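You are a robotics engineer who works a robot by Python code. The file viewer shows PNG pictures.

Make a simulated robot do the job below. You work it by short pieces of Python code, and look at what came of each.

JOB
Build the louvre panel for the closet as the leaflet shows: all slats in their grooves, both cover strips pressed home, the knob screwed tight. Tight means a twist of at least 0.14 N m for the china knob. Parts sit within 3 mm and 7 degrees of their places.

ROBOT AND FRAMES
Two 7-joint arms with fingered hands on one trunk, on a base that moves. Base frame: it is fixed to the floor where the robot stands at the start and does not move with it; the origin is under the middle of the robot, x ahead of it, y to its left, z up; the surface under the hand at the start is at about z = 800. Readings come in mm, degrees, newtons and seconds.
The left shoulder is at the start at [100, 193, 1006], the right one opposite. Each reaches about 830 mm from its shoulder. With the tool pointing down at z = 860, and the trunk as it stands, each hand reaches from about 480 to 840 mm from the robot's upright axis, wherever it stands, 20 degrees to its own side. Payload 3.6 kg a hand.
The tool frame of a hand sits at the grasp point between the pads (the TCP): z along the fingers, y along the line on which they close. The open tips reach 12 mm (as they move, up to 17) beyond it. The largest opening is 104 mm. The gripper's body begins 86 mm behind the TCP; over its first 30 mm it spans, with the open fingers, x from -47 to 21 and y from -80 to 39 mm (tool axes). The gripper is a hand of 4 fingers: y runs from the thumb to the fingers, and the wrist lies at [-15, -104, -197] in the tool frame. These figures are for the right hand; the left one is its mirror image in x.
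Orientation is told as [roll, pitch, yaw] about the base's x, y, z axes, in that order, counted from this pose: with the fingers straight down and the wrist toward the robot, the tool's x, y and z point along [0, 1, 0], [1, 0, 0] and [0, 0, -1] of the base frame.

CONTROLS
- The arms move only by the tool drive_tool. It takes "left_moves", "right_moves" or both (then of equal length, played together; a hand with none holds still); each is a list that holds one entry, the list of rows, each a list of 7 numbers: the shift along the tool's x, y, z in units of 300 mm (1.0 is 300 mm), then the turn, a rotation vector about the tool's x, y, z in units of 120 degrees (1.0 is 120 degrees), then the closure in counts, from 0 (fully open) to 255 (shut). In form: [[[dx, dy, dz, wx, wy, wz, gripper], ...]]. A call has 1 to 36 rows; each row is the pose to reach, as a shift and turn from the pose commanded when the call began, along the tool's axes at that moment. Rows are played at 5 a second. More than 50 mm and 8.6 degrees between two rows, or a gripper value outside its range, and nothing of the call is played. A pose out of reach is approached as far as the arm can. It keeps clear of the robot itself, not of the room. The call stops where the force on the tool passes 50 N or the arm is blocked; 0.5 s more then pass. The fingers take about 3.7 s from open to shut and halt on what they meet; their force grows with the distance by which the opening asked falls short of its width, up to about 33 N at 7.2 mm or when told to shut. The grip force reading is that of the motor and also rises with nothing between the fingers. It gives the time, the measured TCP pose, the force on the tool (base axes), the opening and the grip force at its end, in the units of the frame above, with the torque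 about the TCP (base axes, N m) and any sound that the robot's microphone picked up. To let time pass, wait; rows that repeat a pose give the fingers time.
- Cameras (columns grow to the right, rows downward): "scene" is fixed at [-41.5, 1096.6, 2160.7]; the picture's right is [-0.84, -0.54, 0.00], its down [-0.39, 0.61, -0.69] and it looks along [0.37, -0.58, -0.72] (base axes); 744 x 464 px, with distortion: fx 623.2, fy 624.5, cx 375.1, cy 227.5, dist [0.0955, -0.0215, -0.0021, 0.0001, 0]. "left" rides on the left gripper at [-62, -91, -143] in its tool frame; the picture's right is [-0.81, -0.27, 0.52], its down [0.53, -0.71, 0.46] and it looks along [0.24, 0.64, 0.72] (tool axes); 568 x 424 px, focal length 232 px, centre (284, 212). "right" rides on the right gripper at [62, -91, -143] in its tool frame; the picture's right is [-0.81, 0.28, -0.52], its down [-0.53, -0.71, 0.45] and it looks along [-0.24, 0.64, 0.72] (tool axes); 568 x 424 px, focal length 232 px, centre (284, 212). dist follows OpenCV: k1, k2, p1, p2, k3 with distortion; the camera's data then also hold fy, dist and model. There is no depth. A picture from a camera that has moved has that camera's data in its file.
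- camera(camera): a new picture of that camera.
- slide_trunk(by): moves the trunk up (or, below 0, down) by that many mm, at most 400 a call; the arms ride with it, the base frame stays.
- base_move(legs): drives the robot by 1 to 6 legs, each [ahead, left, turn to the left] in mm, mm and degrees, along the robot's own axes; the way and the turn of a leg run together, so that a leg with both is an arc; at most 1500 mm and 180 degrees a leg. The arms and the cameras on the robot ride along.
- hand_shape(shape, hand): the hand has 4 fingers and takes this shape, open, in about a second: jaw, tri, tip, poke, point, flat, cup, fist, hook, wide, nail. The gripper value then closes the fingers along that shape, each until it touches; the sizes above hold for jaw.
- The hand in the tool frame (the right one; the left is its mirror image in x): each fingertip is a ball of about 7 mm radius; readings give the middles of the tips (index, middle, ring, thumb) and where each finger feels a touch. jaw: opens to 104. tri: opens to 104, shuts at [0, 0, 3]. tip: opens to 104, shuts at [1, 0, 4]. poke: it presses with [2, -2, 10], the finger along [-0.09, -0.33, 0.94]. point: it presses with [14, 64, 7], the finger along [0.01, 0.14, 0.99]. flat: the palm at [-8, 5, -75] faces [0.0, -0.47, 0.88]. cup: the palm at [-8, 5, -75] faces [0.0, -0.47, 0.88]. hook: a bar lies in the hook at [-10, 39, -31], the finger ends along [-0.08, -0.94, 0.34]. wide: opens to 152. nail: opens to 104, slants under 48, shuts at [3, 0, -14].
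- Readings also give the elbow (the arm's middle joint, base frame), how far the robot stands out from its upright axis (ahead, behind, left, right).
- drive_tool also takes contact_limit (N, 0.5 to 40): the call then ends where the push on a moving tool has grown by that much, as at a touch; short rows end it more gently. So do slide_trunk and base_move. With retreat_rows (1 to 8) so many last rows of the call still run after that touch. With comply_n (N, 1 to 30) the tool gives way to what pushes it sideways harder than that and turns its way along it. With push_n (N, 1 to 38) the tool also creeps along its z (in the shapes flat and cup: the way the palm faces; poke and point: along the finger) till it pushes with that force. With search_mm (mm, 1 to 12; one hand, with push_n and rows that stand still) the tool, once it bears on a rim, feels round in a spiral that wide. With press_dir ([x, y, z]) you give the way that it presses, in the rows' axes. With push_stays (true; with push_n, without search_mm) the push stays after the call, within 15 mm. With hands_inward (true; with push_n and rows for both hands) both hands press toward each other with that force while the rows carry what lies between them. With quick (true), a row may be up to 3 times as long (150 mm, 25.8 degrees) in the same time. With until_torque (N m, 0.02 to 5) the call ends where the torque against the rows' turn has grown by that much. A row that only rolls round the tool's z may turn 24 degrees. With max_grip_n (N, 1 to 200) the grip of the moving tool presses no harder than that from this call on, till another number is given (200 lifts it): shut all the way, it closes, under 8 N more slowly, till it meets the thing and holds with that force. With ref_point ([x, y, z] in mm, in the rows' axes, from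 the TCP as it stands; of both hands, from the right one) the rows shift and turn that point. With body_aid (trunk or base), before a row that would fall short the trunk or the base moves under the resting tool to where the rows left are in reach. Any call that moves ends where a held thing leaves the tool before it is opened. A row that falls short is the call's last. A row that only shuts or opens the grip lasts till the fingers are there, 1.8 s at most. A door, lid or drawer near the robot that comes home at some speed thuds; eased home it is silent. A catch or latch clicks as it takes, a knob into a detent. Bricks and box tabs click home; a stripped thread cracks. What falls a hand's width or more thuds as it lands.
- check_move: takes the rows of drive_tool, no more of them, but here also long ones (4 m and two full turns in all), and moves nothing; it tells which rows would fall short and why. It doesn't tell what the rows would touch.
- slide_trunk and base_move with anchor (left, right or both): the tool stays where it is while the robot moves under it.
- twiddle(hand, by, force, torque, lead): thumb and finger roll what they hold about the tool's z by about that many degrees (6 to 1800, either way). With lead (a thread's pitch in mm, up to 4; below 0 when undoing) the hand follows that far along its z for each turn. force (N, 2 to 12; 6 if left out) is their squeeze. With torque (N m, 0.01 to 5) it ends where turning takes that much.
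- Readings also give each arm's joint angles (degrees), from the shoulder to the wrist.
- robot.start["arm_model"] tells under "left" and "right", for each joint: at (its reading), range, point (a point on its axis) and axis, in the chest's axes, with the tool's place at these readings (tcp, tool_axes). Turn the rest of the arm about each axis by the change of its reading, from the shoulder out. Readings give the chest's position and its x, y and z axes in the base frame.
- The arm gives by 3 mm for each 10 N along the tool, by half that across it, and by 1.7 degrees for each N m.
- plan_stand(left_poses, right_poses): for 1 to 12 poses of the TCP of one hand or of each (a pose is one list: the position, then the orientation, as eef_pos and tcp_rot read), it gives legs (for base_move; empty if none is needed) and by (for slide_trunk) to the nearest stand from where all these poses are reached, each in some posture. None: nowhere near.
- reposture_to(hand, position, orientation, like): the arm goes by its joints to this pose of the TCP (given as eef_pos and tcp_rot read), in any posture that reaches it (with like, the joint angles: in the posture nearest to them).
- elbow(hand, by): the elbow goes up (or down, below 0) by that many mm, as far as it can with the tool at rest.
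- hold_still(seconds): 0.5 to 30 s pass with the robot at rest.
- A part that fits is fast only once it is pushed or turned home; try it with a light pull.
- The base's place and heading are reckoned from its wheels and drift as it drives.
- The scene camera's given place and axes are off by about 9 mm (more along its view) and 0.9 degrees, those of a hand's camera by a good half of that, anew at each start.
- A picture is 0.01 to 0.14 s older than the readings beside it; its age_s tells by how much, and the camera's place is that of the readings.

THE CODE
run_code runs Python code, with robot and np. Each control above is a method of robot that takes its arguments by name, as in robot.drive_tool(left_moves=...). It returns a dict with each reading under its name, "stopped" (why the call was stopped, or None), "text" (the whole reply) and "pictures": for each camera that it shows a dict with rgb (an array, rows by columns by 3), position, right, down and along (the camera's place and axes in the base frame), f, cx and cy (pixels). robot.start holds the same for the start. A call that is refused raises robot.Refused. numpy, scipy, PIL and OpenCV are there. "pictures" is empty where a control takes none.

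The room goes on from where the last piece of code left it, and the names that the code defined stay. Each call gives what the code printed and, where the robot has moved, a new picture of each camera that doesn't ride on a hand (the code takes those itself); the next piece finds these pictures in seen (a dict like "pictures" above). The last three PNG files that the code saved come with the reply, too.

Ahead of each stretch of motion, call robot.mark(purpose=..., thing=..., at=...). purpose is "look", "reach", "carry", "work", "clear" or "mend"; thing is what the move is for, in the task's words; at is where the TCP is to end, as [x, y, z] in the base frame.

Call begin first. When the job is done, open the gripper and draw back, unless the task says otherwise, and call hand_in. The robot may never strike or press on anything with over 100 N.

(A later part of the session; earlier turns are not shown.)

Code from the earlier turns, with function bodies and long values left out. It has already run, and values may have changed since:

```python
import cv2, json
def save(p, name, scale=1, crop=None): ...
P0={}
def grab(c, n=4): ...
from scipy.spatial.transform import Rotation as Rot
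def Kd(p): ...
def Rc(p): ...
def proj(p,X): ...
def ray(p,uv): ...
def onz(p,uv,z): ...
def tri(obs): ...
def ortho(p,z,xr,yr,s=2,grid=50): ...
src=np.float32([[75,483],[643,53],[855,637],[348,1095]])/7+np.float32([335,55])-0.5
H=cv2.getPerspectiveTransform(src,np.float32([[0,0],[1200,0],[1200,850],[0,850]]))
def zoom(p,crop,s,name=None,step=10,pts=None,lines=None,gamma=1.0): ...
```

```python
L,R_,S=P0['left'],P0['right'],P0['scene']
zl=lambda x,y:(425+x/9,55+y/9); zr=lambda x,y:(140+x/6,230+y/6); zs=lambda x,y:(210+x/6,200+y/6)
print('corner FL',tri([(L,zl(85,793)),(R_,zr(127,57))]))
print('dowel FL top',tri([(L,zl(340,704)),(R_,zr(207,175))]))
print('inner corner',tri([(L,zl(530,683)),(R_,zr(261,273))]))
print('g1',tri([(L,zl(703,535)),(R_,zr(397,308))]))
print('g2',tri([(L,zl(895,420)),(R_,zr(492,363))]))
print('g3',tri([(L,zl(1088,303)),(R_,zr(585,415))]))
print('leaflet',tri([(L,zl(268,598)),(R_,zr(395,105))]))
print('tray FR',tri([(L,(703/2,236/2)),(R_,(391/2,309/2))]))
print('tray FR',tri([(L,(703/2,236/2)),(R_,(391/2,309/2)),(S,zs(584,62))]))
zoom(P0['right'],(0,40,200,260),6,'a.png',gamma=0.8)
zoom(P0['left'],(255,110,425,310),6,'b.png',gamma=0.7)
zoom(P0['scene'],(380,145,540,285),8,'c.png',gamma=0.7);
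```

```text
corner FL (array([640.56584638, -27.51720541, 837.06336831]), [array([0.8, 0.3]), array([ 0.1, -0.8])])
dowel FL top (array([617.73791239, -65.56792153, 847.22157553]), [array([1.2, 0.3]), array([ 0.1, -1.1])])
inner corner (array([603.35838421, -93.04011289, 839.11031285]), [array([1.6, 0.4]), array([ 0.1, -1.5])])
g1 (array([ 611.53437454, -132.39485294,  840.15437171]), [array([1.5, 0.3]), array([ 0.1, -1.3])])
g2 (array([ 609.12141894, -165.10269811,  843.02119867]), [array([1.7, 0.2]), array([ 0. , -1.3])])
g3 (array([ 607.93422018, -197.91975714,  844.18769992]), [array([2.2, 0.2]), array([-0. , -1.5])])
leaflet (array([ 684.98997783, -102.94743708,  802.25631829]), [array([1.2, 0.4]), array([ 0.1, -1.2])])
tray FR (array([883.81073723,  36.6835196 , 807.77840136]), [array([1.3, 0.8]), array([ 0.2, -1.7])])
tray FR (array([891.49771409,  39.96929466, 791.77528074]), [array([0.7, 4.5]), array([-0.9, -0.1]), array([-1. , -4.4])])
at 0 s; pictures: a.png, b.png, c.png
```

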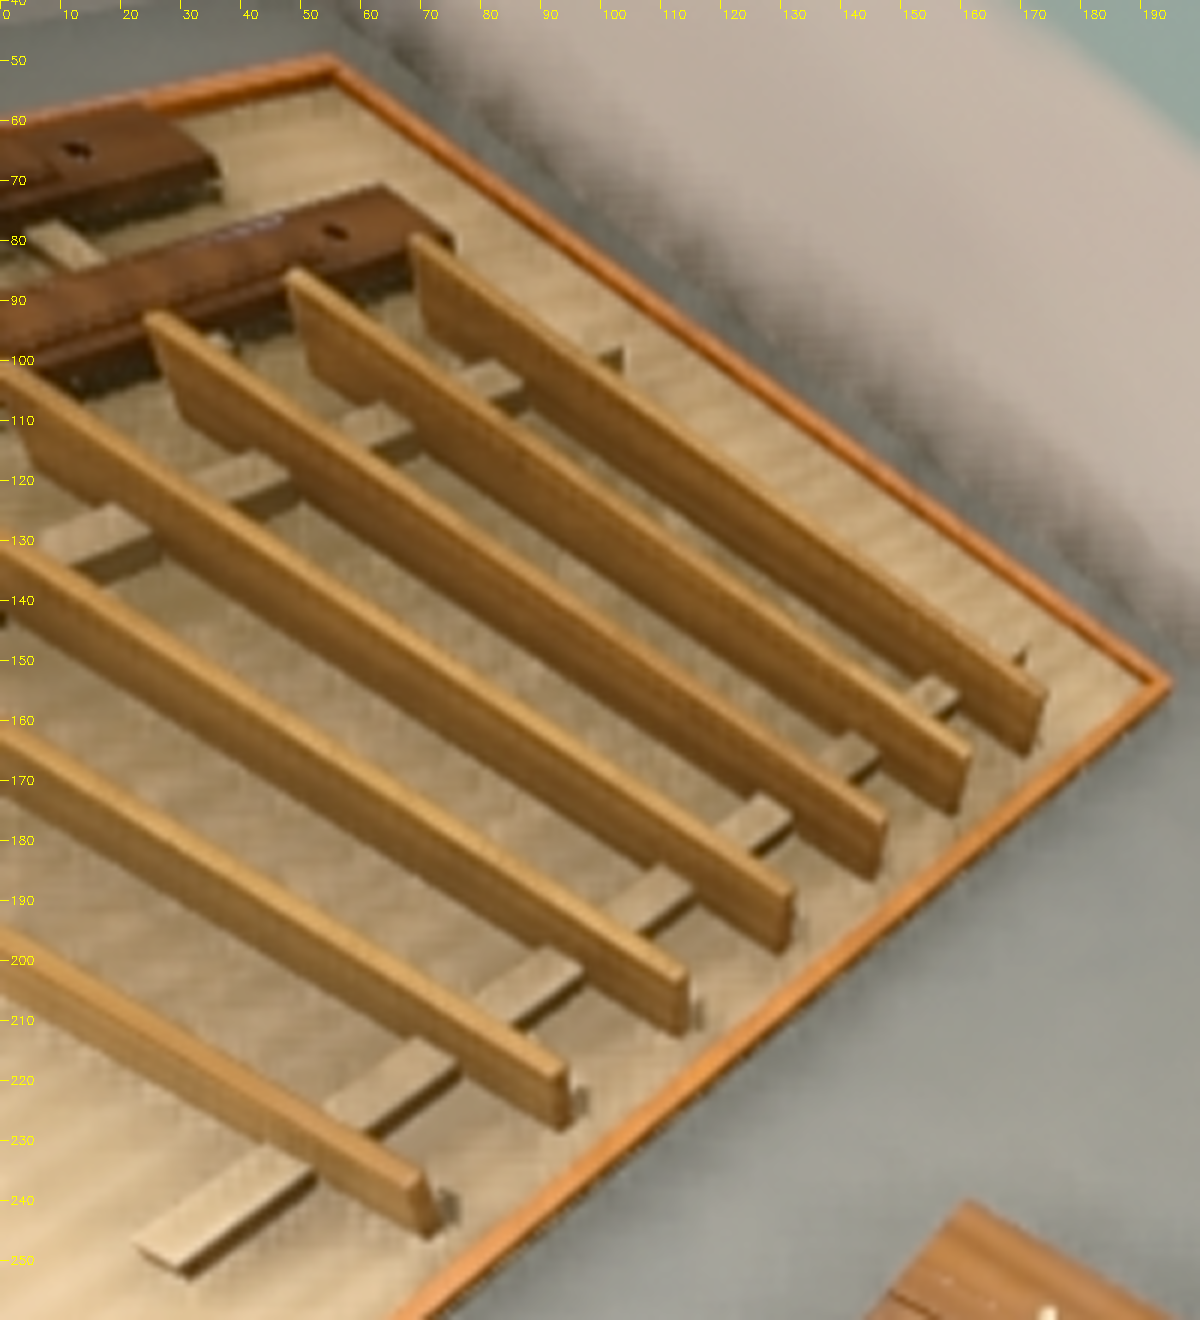

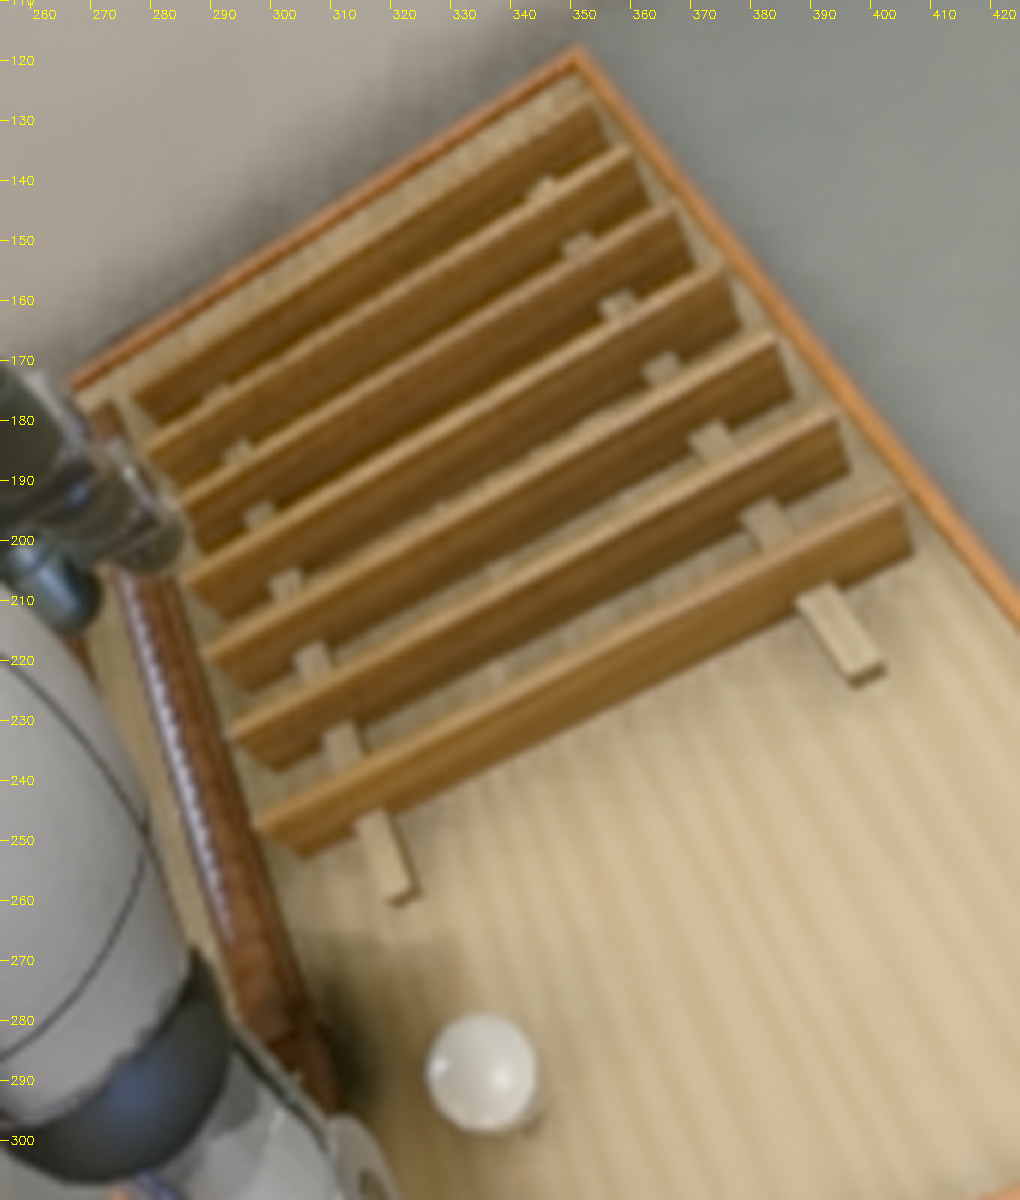

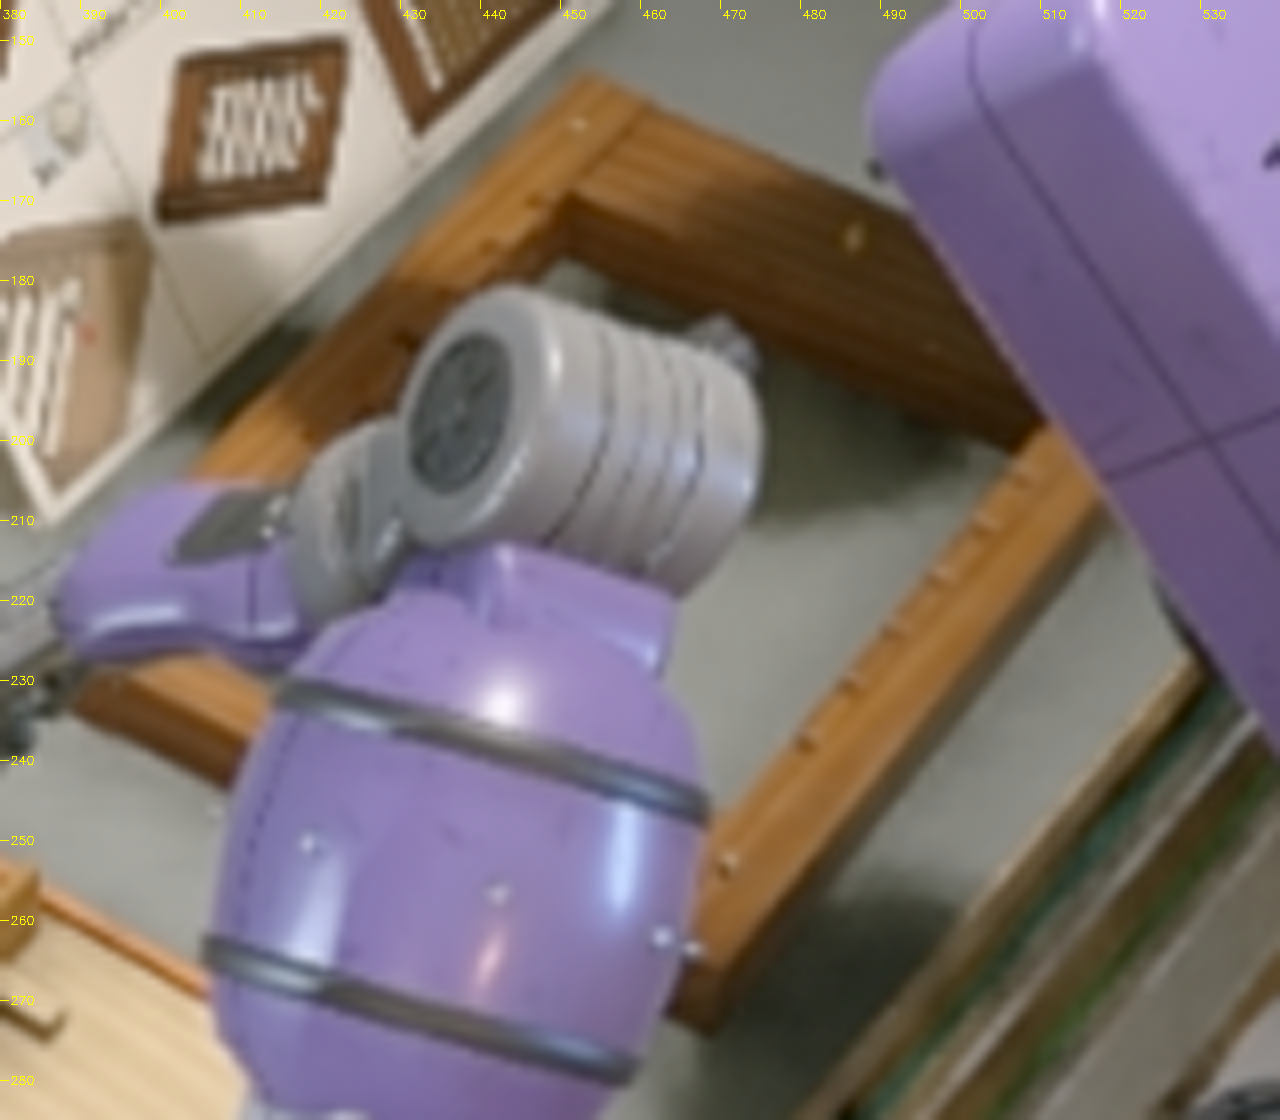

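```python
zl2=lambda x,y:(255+x/6,110+y/6); zr2=lambda x,y:(0+x/6,40+y/6)
# right-end near-face top/bottom corners
Lt=[(899,497),(836,414),(778,337),(727,268),(678,207),(632,151),(592,102)]
Lb=[(917,551),(853,470),(796,392),(742,325),(694,262),(650,207),(611,152)]
Rt=[(408,1183),(555,1078),(680,979),(785,897),(879,825),(963,758),(1039,700)]
Rb=[(424,1240),(558,1133),(679,1038),(782,957),(873,883),(953,818),(1028,758)]
for i in range(7):
    print(i,np.round(tri([(L,zl2(*Lt[i])),(R_,zr2(*Rt[i]))])[0],1),np.round(tri([(L,zl2(*Lb[i])),(R_,zr2(*Rb[i]))])[0],1))
for l,r in [((130,395),(409,238)),((146,452),(285,274)),((165,513),(145,316))]:
    print(tri([(L,zl2(*l)),(R_,zr2(*r))]))
print(onz(L,zl2(257,828),838),onz(L,zl2(899,497),838))
def planeview(p,O,U,V,ur,vr,s=6,grid=10,gamma=0.7):
    us=np.arange(ur[0],ur[1],1/s); vs=np.arange(vr[1],vr[0],-1/s)
    A,B=np.meshgrid(us,vs); X=np.array(O)+A[...,None]*np.array(U)+B[...,None]*np.array(V)
    uv=proj(p,X)-0.5
    im=cv2.remap(p['rgb'],uv[...,0].astype(np.float32),uv[...,1].astype(np.float32),cv2.INTER_CUBIC)
    im=(255*(im/255.)**gamma).astype(np.uint8)
    ov=im.copy()
    if grid:
        for u in np.arange(np.ceil(ur[0]/grid)*grid,ur[1],grid):
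            c=int(round((u-ur[0])*s)); cv2.line(ov,(c,0),(c,im.shape[0]),(0,255,255),1)
        for v in np.arange(np.ceil(vr[0]/grid)*grid,vr[1],grid):
            c=int(round((vr[1]-v)*s)); cv2.line(ov,(0,c),(im.shape[1],c),(0,255,255),1)
        im=cv2.addWeighted(ov,0.2,im,0.8,0)
        for u in np.arange(np.ceil(ur[0]/grid)*grid,ur[1],grid):
            cv2.putText(im,'%g'%u,(int((u-ur[0])*s)+2,12),0,0.4,(255,255,0),1)
        for v in np.arange(np.ceil(vr[0]/grid)*grid,vr[1],grid):
            cv2.putText(im,'%g'%v,(2,int((vr[1]-v)*s)-2),0,0.4,(255,255,0),1)
    return im
a=onz(R_,zr(261,273),838); b=onz(R_,zr(1114,748),838); print(a,b)
U=(b-a)/np.linalg.norm(b-a)
a2=onz(L,zl(530,683),838)
save(np.vstack([planeview(R_,a,U,[0,0,1],(-10,170),(-50,15),7),planeview(L,a2,U,[0,0,1],(-10,170),(-50,15),7)]),'a.png')
```

```text
0 [575.   76.3 843.8] [573.1  75.6 810.8]
1 [614.7  72.5 841.5] [613.1  72.9 808.8]
2 [654.8  69.3 841.7] [653.7  69.2 808.6]
3 [692.8  66.  842.9] [694.3  66.5 806.7]
4 [732.2  63.3 842.2] [734.4  63.6 806.7]
5 [772.4  60.9 841.6] [774.7  61.  805.4]
6 [813.2  58.1 839.4] [814.8  57.4 806.3]
(array([833.12084866, 294.27803063, 839.39670274]), [array([0.4, 0.3]), array([-0. , -0.8])])
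(array([792.98398704, 297.26469488, 840.34897257]), [array([0.4, 0.3]), array([-0. , -0.8])])
(array([752.19045935, 299.26469853, 841.91666739]), [array([0.5, 0.3]), array([-0. , -0.9])])
[596.37418705 313.84792962 838.        ] [579.53625106  75.33219537 838.        ]
[601.46144745 -94.24500018 838.        ] [ 589.42010046 -419.88646401  838.        ]
at 0 s; pictures: a.png
```

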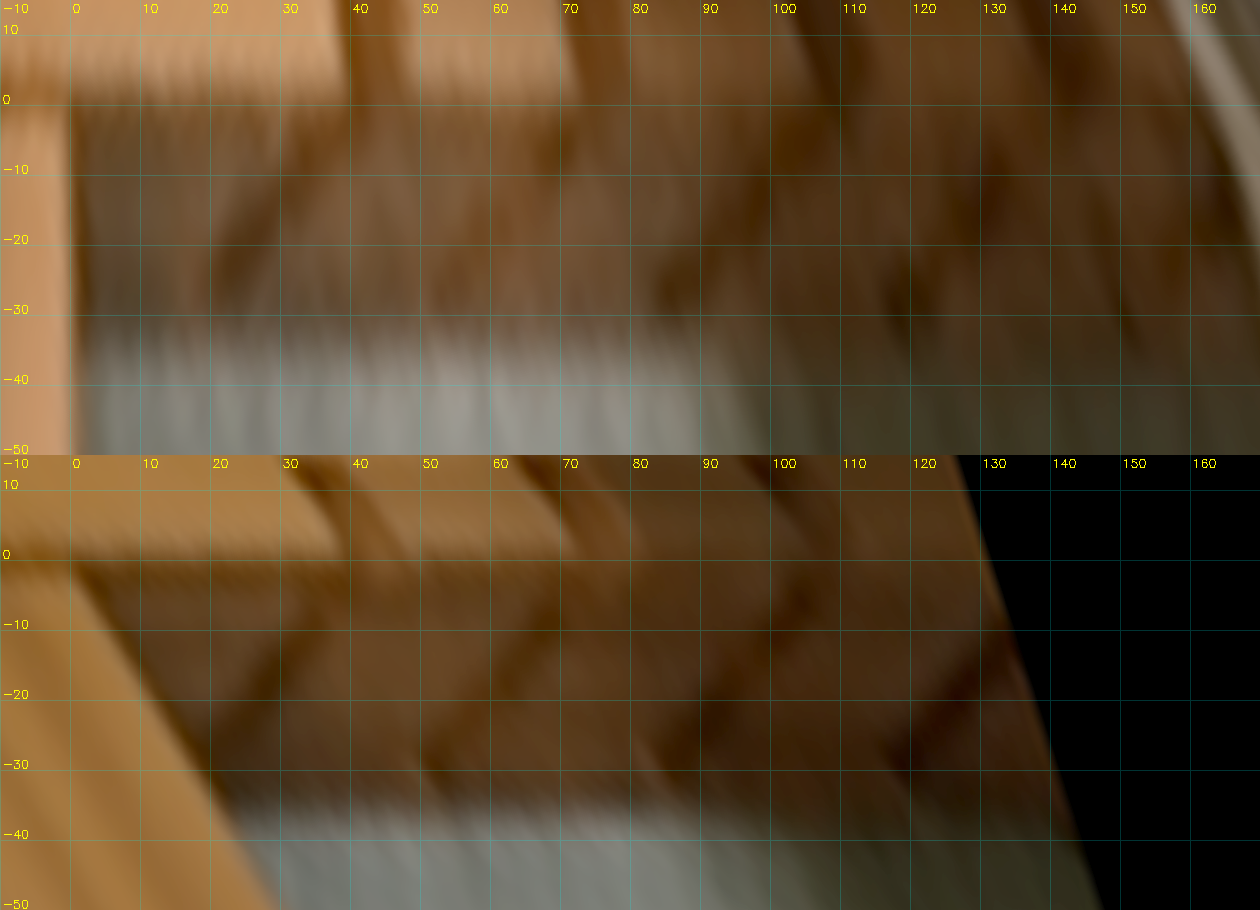

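```python
picks=[[578,195,832,0,0,-4],[817,176,832,0,0,-4],[817,176,900,0,0,-4]]
B=[[488,-140,840,0,40,-92],[480,-338,840,0,40,-92],[480,-370,890,0,40,-92]]
A=[[488,-140,840,0,-40,88],[480,-338,840,0,-40,88],[480,-370,890,0,-40,88]]
for h in ['left','right']:
    for n,ps in [('picks',picks),('B',B),('A',A),('picks+B',picks+B),('picks+A',picks+A)]:
        try:
            r=robot.plan_stand(**{h+'_poses':ps}); print(h,n,r['text'])
        except Exception as e: print(h,n,e)
```

```text
left picks legs: [[75.0, 375.0, 0.0], [0.0, 0.0, -60.0]]
by: 0.0
left B legs: [[0.0, -75.0, 0.0], [0.0, 0.0, -60.0]]
by: 0.0
left A legs: [[0.0, -75.0, 0.0], [0.0, 0.0, -90.0]]
by: 0.0
left picks+B legs: [[0.0, 0.0, -60.0]]
by: 0.0
left picks+A legs: None
by: None
right picks legs: [[75.0, 300.0, 0.0], [0.0, 0.0, 30.0]]
by: 100.0
right B legs: []
by: 0.0
right A legs: [[0.0, -75.0, 0.0]]
by: -100.0
right picks+B legs: [[0.0, 0.0, 60.0]]
by: 0.0
right picks+A legs: None
by: None
at 0 s; pictures: scene
```

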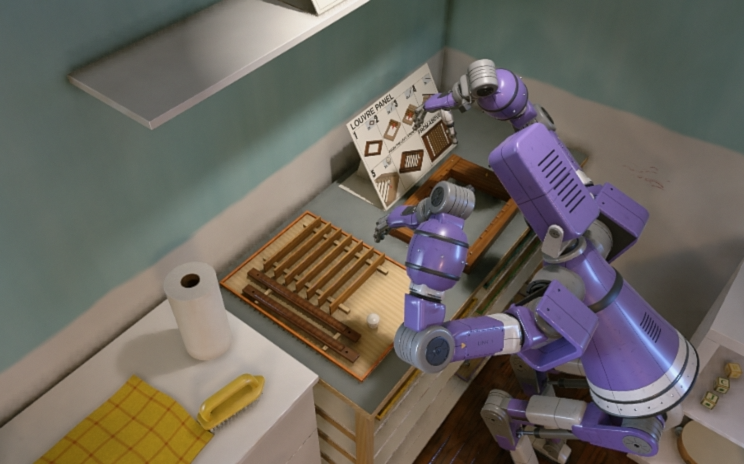

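```python
from scipy.optimize import least_squares
AM=robot.start['arm_model']
R0=np.array([[0,1,0],[1,0,0],[0,0,-1.]]).T
def Rof(rpy): return Rot.from_euler('xyz',rpy,degrees=True).as_matrix()@R0
def rpyof(R): return Rot.from_matrix(R@R0.T).as_euler('xyz',degrees=True)
def rodr(a,t):
    a=np.array(a,float);a/=np.linalg.norm(a);K=np.array([[0,-a[2],a[1]],[a[2],0,-a[0]],[-a[1],a[0],0]])
    return np.eye(3)+np.sin(t)*K+(1-np.cos(t))*K@K
def fk(h,q):
    m=AM[h];R=np.eye(3);t=np.zeros(3);pts=[];axs=[]
    for i in range(7):
        p=np.array(m['point'][i]);pts.append(R@p+t);axs.append(R@np.array(m['axis'][i]))
        Ri=rodr(m['axis'][i],np.radians(q[i]-m['at'][i]))
        t=R@(p-Ri@p)+t;R=R@Ri
    return R@np.array(m['tcp'])+t,R@np.array(m['tool_axes']).T,np.array(pts),np.array(axs)
def chest(bx=0,by=0,hd=0,cp=(84.5,0,1019.1),bow=37.6):
    Rz=rodr([0,0,1],np.radians(hd)); return Rz@np.array(cp)+np.array([bx,by,0]),Rz@rodr([0,1,0],np.radians(bow))
def ik(h,pos,R,C,q0,margin=0,it=80):
    cp,cR=C; p=cR.T@(np.array(pos,float)-cp); Rt=cR.T@R
    rg=np.array(AM[h]['range']);lo=rg[:,0]+margin;hi=rg[:,1]-margin
    q=np.clip(np.array(q0,float),lo,hi)
    for k in range(it):
        t,Rr,pts,axs=fk(h,q)
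        e=np.r_[p-t,200*Rot.from_matrix(Rt@Rr.T).as_rotvec()]
        if np.linalg.norm(e)<0.2:break
        J=np.vstack([np.cross(axs,t-pts).T,200*axs.T])
        free=np.ones(7,bool)
        for _ in range(3):
            Jf=J*free; dq=np.degrees(Jf.T@np.linalg.solve(Jf@Jf.T+100*np.eye(6),e))
            bad=((q<=lo+1e-6)&(dq<0))|((q>=hi-1e-6)&(dq>0))
            if not bad.any():break
            free&=~bad
        dq*=min(1,15/max(1e-9,np.abs(dq).max())); q=np.clip(q+dq,lo,hi)
        if np.abs(dq).max()<0.01: break
    return q,np.linalg.norm(e),(cR@pts.T).T+cp
qL0=robot.start['left_joint angles'];qR0=robot.start['right_joint angles']
def interp(a,b,n):
    Ra,Rb=Rof(a[3:]),Rof(b[3:]);rv=Rot.from_matrix(Rb@Ra.T).as_rotvec()
    return [(np.array(a[:3])+(np.array(b[:3])-np.array(a[:3]))*s,Rot.from_rotvec(rv*s).as_matrix()@Ra) for s in np.linspace(0,1,n+1)[1:]]
def follow(h,poses,C,q0,verbose=True,margin=0,n=5):
    q,e,_=ik(h,poses[0][:3],Rof(poses[0][3:]),C,q0,margin);es=[e]
    if verbose: print(np.round(poses[0]),np.round(q),round(e,1),'elb',np.round(_[3]))
    for a,b in zip(poses[:-1],poses[1:]):
        em=0
        for p,R in interp(a,b,n):
            q,e,pts=ik(h,p,R,C,q,margin);em=max(em,e)
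        es.append(e)
        if verbose: print(np.round(b),np.round(q),round(e,1),round(em,1),'elb',np.round(pts[3]))
    return es
np.set_printoptions(suppress=True,linewidth=200,precision=2)
for h,q0,st in [('left',qL0,(0,0,0)),('left',qL0,(0,0,-60)),('left',qL0,(0,-100,-30)),('right',qR0,(0,0,0)),('right',qR0,(0,0,60)),('right',qR0,(0,150,30))]:
    print(h,st);follow(h,picks+B,chest(*st),q0)
```

```text
left (0, 0, 0)
[578 195 832   0   0  -4] [119.  57. -75. 114.  59. -76.  54.] 0.0 elb [293. 438. 985.]
[817 176 832   0   0  -4] [128.  11. -81.  21.  77. -56.   8.] 11.4 11.4 elb [ 413.  183. 1018.]
[817 176 900   0   0  -4] [ 137.   11. -102.   21.   99.  -57.    7.] 16.8 16.8 elb [ 411.  183. 1047.]
[ 488 -140  840    0   40  -92] [ 141.  -16. -100.   57.  108.  -88.  -20.] 0.0 0.1 elb [ 384.   77. 1072.]
[ 480 -338  840    0   40  -92] [141. -23. -99.  51. 105. -70.  -7.] 123.6 123.6 elb [ 375.   44. 1035.]
[ 480 -370  890    0   40  -92] [147. -23. -94.  47. 105. -69.  -6.] 154.3 154.3 elb [ 369.   44. 1069.]
left (0, 0, -60)
[578 195 832   0   0  -4] [ 170.  147.  -80.  121.   60. -103.   13.] 17.3 elb [292. 267. 845.]
[817 176 832   0   0  -4] [170. 114. -98.  67.  58. -74.   5.] 0.2 0.2 elb [440. 219. 938.]
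[817 176 900   0   0  -4] [169. 108. -87.  64.  55. -84.   3.] 0.0 0.0 elb [457. 206. 964.]
[ 488 -140  840    0   40  -92] [ 159.   81. -114.  120.   98.  -97.    7.] 0.0 0.0 elb [ 515.  101. 1036.]
[ 480 -338  840    0   40  -92] [ 148.   43. -112.   84.  106.  -87.    5.] 0.0 0.0 elb [ 502.  -97. 1082.]
[ 480 -370  890    0   40  -92] [ 150.   36. -110.   73.  109.  -93.    1.] 0.0 0.0 elb [ 482. -128. 1101.]
left (0, -100, -30)
[578 195 832   0   0  -4] [132. 121. -88. 119.  74. -63.  28.] 0.0 elb [210. 329. 998.]
[817 176 832   0   0  -4] [131.  75. -90.  54.  85. -56.   6.] 0.0 0.1 elb [ 425.  215. 1013.]
[817 176 900   0   0  -4] [140.  72. -87.  50.  81. -66.   4.] 0.0 0.0 elb [ 431.  206. 1034.]
[ 488 -140  840    0   40  -92] [137.  51. -92. 113.  98. -95.   0.] 0.0 0.0 elb [ 483.  101. 1042.]
[ 480 -338  840    0   40  -92] [135.  14. -92.  76.  97. -94.  -0.] 0.0 0.0 elb [ 473.  -97. 1047.]
[ 480 -370  890    0   40  -92] [140.   6. -90.  63. 100. -99.  -5.] 0.0 0.0 elb [ 451. -133. 1071.]
right (0, 0, 0)
[578 195 832   0   0  -4] [ 124.  -14.  -81.   67. -133.   93.  -99.] 0.0 elb [396. -90. 995.]
[817 176 832   0   0  -4] [ 127.  -23.  -90.   14. -121.   48. -128.] 78.3 78.3 elb [ 376.  -44. 1004.]
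[817 176 900   0   0  -4] [ 133.  -23.  -90.   14. -115.   52. -131.] 80.2 80.2 elb [ 375.  -44. 1035.]
[ 488 -140  840    0   40  -92] [ 128.  -23.  -35.    2. -164.  115.  -73.] 209.9 209.9 elb [ 381.  -55. 1035.]
[ 480 -338  840    0   40  -92] [ 123.  -23.  -62.    2. -164.  115.  -76.] 342.5 342.5 elb [378. -47. 997.]
[ 480 -370  890    0   40  -92] [ 128.  -23.  -65.    2. -164.  115.  -80.] 370.9 370.9 elb [ 377.  -46. 1022.]
right (0, 0, 60)
[578 195 832   0   0  -4] [ 116.   81.  -73.  126. -124.  106.  -78.] 0.0 elb [ 518.  -97. 1000.]
[817 176 832   0   0  -4] [ 118.   73.  -72.   70. -128.   79. -119.] 0.1 0.1 elb [527. -52. 996.]
[817 176 900   0   0  -4] [ 126.   71.  -69.   67. -129.   87. -125.] 0.0 0.0 elb [ 529.  -40. 1014.]
[ 488 -140  840    0   40  -92] [143. 147. -78. 126. -86. 115. -49.] 15.8 15.8 elb [ 266. -313.  945.]
[ 480 -338  840    0   40  -92] [ 135.  147.  -75.   78.  -97.  115. -101.] 45.6 50.5 elb [ 262. -318.  980.]
[ 480 -370  890    0   40  -92] [ 127.  147.  -70.   69.  -93.  115. -108.] 35.0 43.7 elb [ 261. -319. 1019.]
right (0, 150, 30)
[578 195 832   0   0  -4] [ 111.   59.  -66.  125. -129.  105.  -91.] 0.0 elb [466. -95. 966.]
[817 176 832   0   0  -4] [ 118.   43.  -67.   61. -132.   77. -130.] 0.2 0.2 elb [492. -13. 979.]
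[817 176 900   0   0  -4] [ 126.   41.  -66.   58. -131.   83. -135.] 0.0 0.0 elb [ 494.   -3. 1011.]
[ 488 -140  840    0   40  -92] [105. 125. -70. 116. -75.  84. -65.] 0.0 0.0 elb [ 195. -272. 1078.]
[ 480 -338  840    0   40  -92] [ 107.  125.  -79.   77.  -75.   88. -105.] 0.0 0.0 elb [ 196. -274. 1067.]
[ 480 -370  890    0   40  -92] [ 102.  122.  -69.   64.  -75.   96. -112.] 0.0 0.0 elb [ 215. -270. 1077.]
at 0 s; pictures: none, as the robot has not moved
```

```python
zoom(P0['scene'],(400,240,744,464),4,'a.png',gamma=0.55,step=20)
im=ortho(P0['scene'],0,(-500,500),(-900,500),0.9,100); save((255*(im/255.)**0.5).astype(np.uint8),'b.png')
zoom(P0['left'],(250,300,568,424),4,'c.png',gamma=0.5,step=20)
print(onz(L,(548/2,826/2),803),onz(L,(1136/2,661/2),803))
```

```text
[349.73 478.84 803.  ] [317.88  36.7  803.  ]
at 0 s; pictures: a.png, b.png, c.png
```

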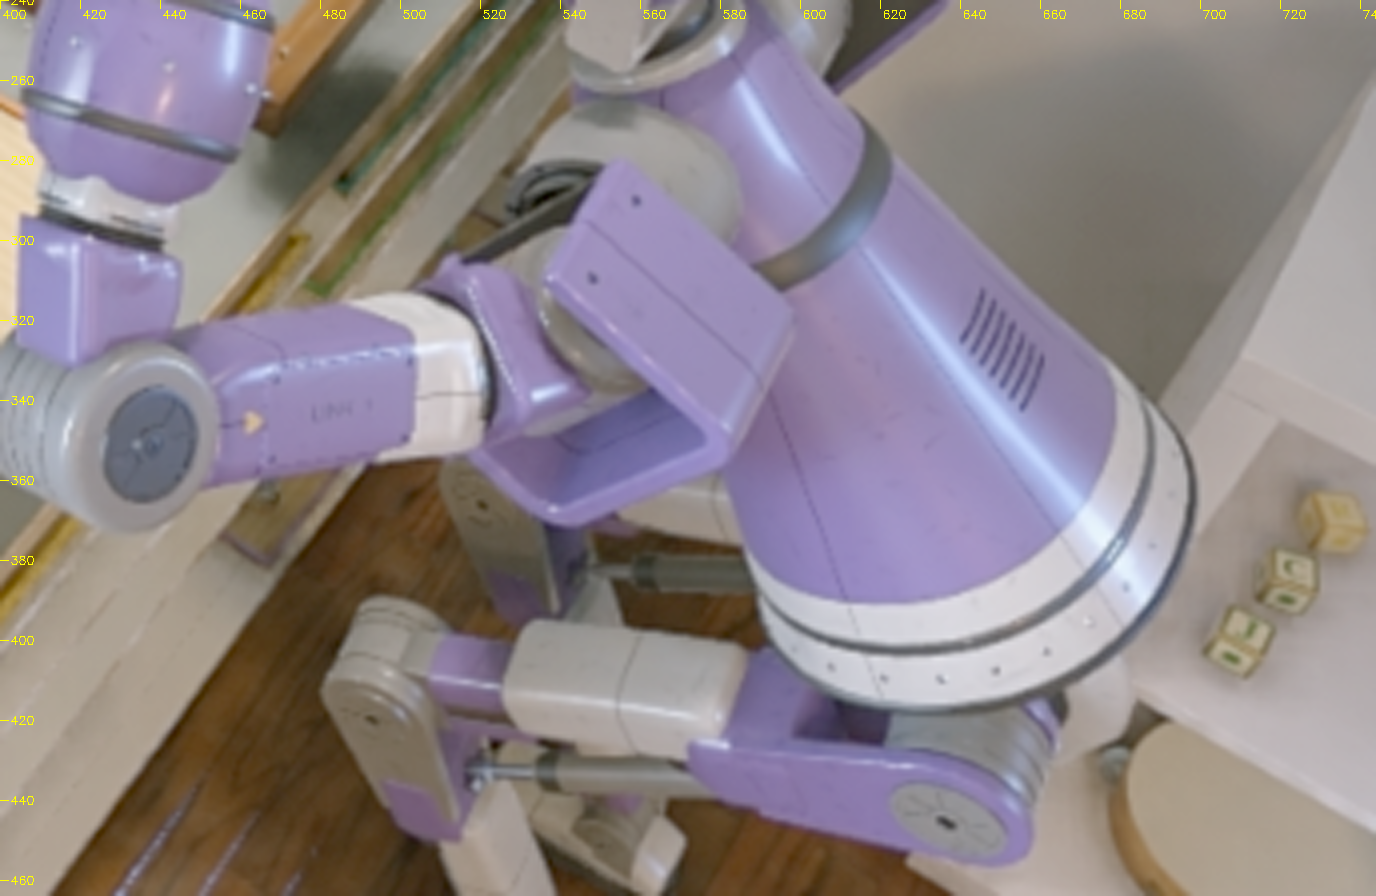

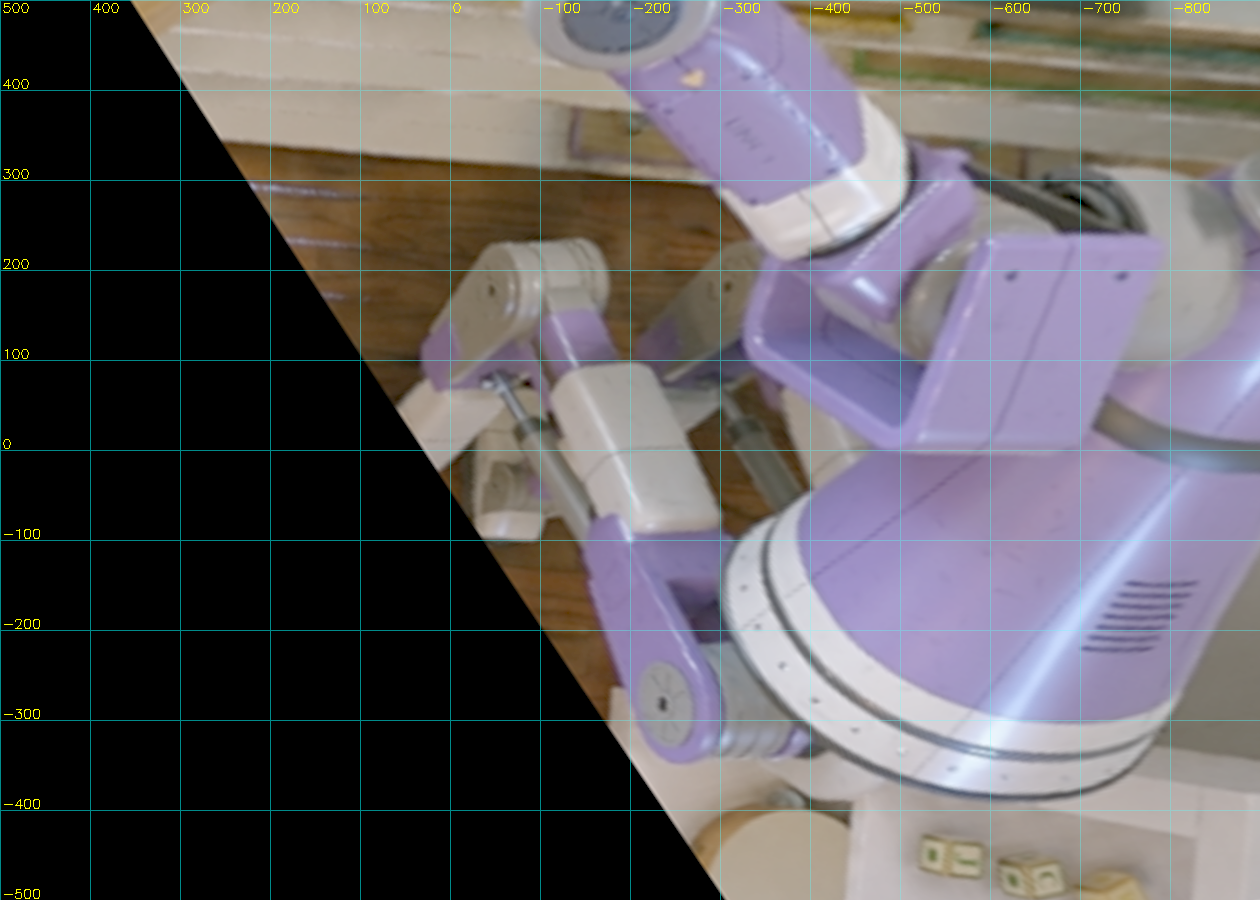

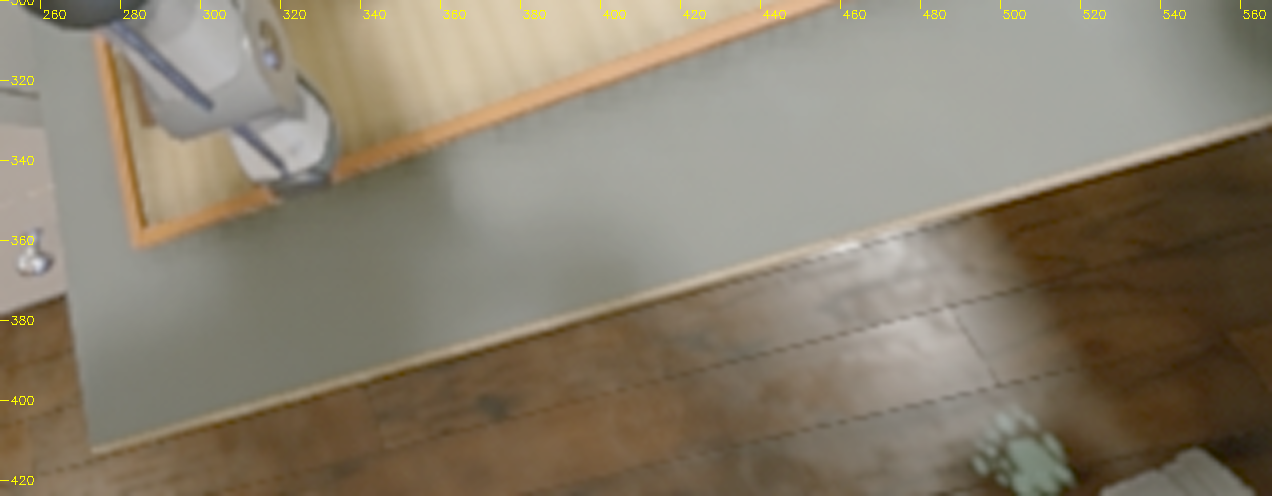

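```python
zoom(P0['scene'],(590,230,744,464),5,'a.png',gamma=1.1,step=20)
for nm,uv in [('low corner',(627,455)),('mid',(698,375)),('top corner',(711,329)),('top edge',(744,259)),('shelf front',(684,415)),('shelf front2',(744,446)),('block',(710,400)),('hip',(636,445)),('knee',(493,420))]:
    print(nm,[np.round(onz(S,uv,z)[:2]) for z in (0,200,400,600,800,1000)])
```

```text
low corner [array([-264., -185.]), array([-243.,  -66.]), array([-223.,   53.]), array([-202.,  171.]), array([-182.,  290.]), array([-161.,  408.])]
mid [array([-392., -643.]), array([-360., -482.]), array([-327., -321.]), array([-295., -160.]), array([-262.,    1.]), array([-230.,  162.])]
top corner [array([-385., -887.]), array([-353., -704.]), array([-321., -520.]), array([-289., -337.]), array([-258., -153.]), array([-226.,   31.])]
top edge [array([ -416., -1351.]), array([ -382., -1124.]), array([-347., -898.]), array([-312., -671.]), array([-278., -445.]), array([-243., -218.])]
shelf front [array([-389., -446.]), array([-357., -303.]), array([-325., -160.]), array([-293.,  -17.]), array([-260.,  125.]), array([-228.,  268.])]
shelf front2 [array([-586., -440.]), array([-535., -298.]), array([-485., -156.]), array([-435.,  -14.]), array([-384.,  129.]), array([-334.,  271.])]
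block [array([-452., -559.]), array([-414., -406.]), array([-376., -252.]), array([-338.,  -99.]), array([-300.,   54.]), array([-262.,  207.])]
hip [array([-279., -238.]), array([-257., -114.]), array([-235.,    9.]), array([-213.,  133.]), array([-191.,  256.]), array([-169.,  380.])]
knee [array([177., -46.]), array([157.,  60.]), array([137., 166.]), array([117., 271.]), array([ 96., 377.]), array([ 76., 483.])]
at 0 s; pictures: a.png
```

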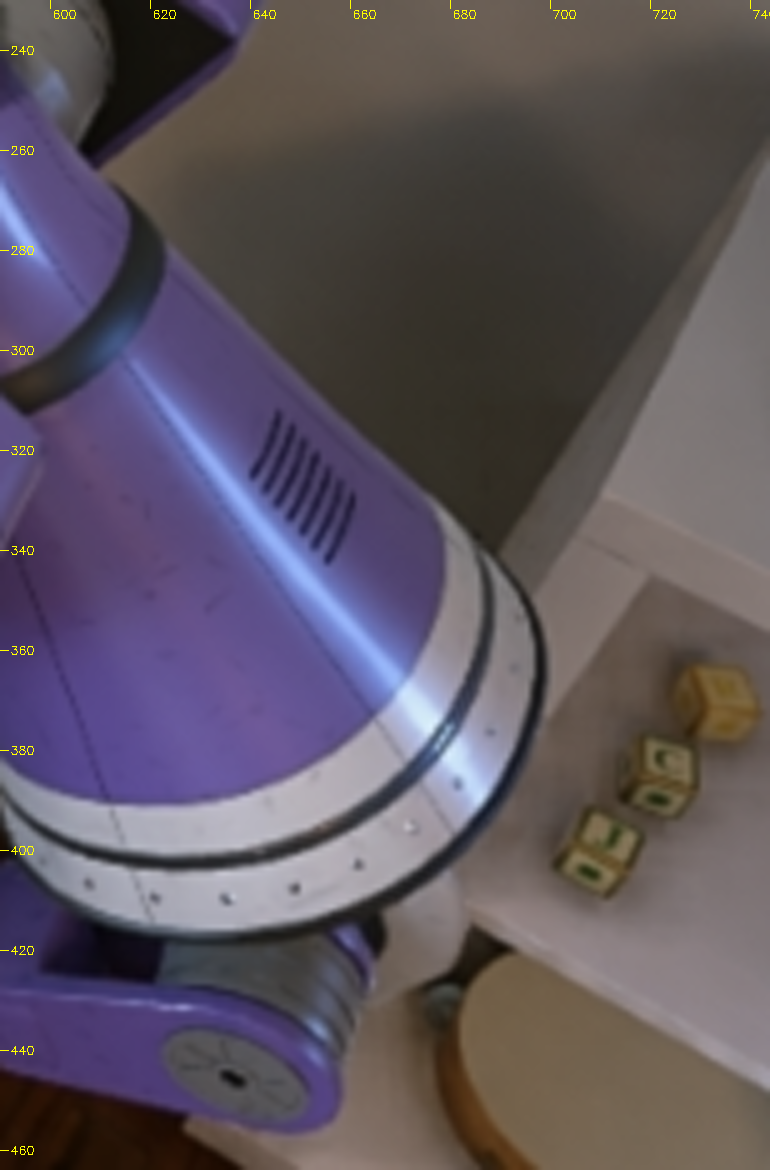

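```python
print('right wall foot',onz(R_,(410,330),803),onz(R_,(413,420),803))
# correct the scene camera by shared points
pts3=[];pts2=[]
pts3+= [(883.8,36.7,808)]; pts2+=[zs(584,62)]
pts3+= [(685,-103,802.3)]; pts2+=[zs(1057,68)]
pts3+= [(575,76.3,842)]; pts2+=[zs(1051,325)]
pts3+= [(813.2,58.1,841)]; pts2+=[zs(667,103)]
pts3+= [(833,294.3,841)]; pts2+=[zs(326,388)]
pts3+= [(594,313,841)]; pts2+=[zs(724,644)]
pts3+= [onz(L,(283.5,362.5),810)]; pts2+=[zs(912,1090)]
pts3+= [onz(R_,zr(1135,648),838)]; pts2+=[(380+587/8,145+68/8)]
pts3+= [onz(R_,zr2(332,54),810)]; pts2+=[zs(57,494)]
def adj(p,x):
    q=dict(p);Rr=Rot.from_rotvec(np.radians(x[3:6])).as_matrix();M=Rc(p)
    q['position']=p['position']+x[:3];q['right'],q['down'],q['along']=(Rr@M.T).T;return q
f=lambda x:np.r_[(proj(adj(S,x),np.array(pts3))-np.array(pts2)).ravel(),x[:3]/9,x[3:]/0.9]
o=least_squares(f,np.zeros(6));print(o.x,np.round(o.fun,1));SX=o.x;S2=adj(S,SX)
for nm,uv in [('low corner',(627,455)),('top corner',(711,329)),('hip',(636,445)),('knee',(493,420)),('dresser corner',(318,377)),('roll top',(190,280)),('roll base',(208,345)),('head top',(520,140))]:
    print(nm,[np.round(onz(S2,uv,z)[:2]) for z in (0,400,600,800,900,1000,1100,1200)])
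print('dresser',tri([(S2,(318,377)),(L,(472/2,664/2))]))
print('knob',tri([(S2,zs(980,716)),(L,zl2(482,1073))]))
print('screw',tri([(S2,(380+856/8,145+228/8)),(R_,zr(972,1122))]))
print('hole A far',tri([(S2,zs(288,449)),(R_,zr2(335,232))]),'B far',tri([(S2,zs(260,551)),(R_,zr2(76,151))]))
print('near holes',onz(S2,zs(836,793),825),onz(S2,zs(821,912),825))
print('leaflet TL',tri([(S2,(335+75/7,55+483/7)),(R_,(195+500/5,120+40/5))]))
```

```text
right wall foot [ 767.24 -741.97  803.  ] [ 555.45 -729.17  803.  ]
[  8.22 -15.02  -5.33  -0.77   0.02   0.35] [-0.3  1.1 -0.4 -0.1 -0.2 -0.9 -0.4 -0.3 -0.3 -0.3 -0.4 -0.2  0.3 -0.3  0.   0.9  1.6 -0.1  0.9 -1.7 -0.6 -0.9  0.   0.4]
low corner [array([-250., -237.]), array([-210.,    8.]), array([-190.,  130.]), array([-170.,  252.]), array([-159.,  314.]), array([-149.,  375.]), array([-139.,  436.]), array([-129.,  497.])]
top corner [array([-368., -954.]), array([-306., -576.]), array([-275., -387.]), array([-244., -198.]), array([-228., -104.]), array([-213.,   -9.]), array([-197.,   85.]), array([-182.,  179.])]
hip [array([-265., -291.]), array([-222.,  -36.]), array([-201.,   91.]), array([-179.,  218.]), array([-168.,  282.]), array([-158.,  346.]), array([-147.,  410.]), array([-136.,  473.])]
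knee [array([193., -94.]), array([151., 124.]), array([130., 233.]), array([109., 342.]), array([ 98., 397.]), array([ 88., 451.]), array([ 78., 506.]), array([ 67., 561.])]
dresser corner [array([838., 119.]), array([676., 298.]), array([595., 387.]), array([515., 476.]), array([474., 521.]), array([434., 566.]), array([393., 610.]), array([353., 655.])]
roll top [array([1599.,   38.]), array([1296.,  232.]), array([1145.,  328.]), array([993., 425.]), array([917., 474.]), array([842., 522.]), array([766., 571.]), array([690., 619.])]
roll base [array([1297.,  243.]), array([1050.,  398.]), array([926., 476.]), array([803., 554.]), array([741., 593.]), array([680., 632.]), array([618., 671.]), array([556., 710.])]
head top [array([  791., -1691.]), array([  638., -1177.]), array([ 561., -919.]), array([ 485., -662.]), array([ 447., -533.]), array([ 408., -405.]), array([ 370., -276.]), array([ 332., -148.])]
dresser (array([492.75, 499.4 , 851.5 ]), [array([0.3, 0.2]), array([-0.2, -0.4])])
knob (array([483.58, 276.65, 829.73]), [array([-0.1, -0.1]), array([0.1, 0.1])])
screw (array([ 481.23, -378.23,  853.8 ]), [array([-0.2,  0.1]), array([0.2, 0.4])])
hole A far (array([834.19, 320.89, 820.17]), [array([0.3, 0.4]), array([ 0.5, -0.5])]) B far (array([805.7 , 373.15, 820.07]), [array([0.4, 0.4]), array([ 0.6, -0.6])])
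near holes [514.61 340.78 825.  ] [486.33 392.48 825.  ]
leaflet TL (array([ 836.14, -115.59, 1059.52]), [array([0.1, 1. ]), array([ 1.4, -0.8])])
at 0 s; pictures: none, as the robot has not moved
```

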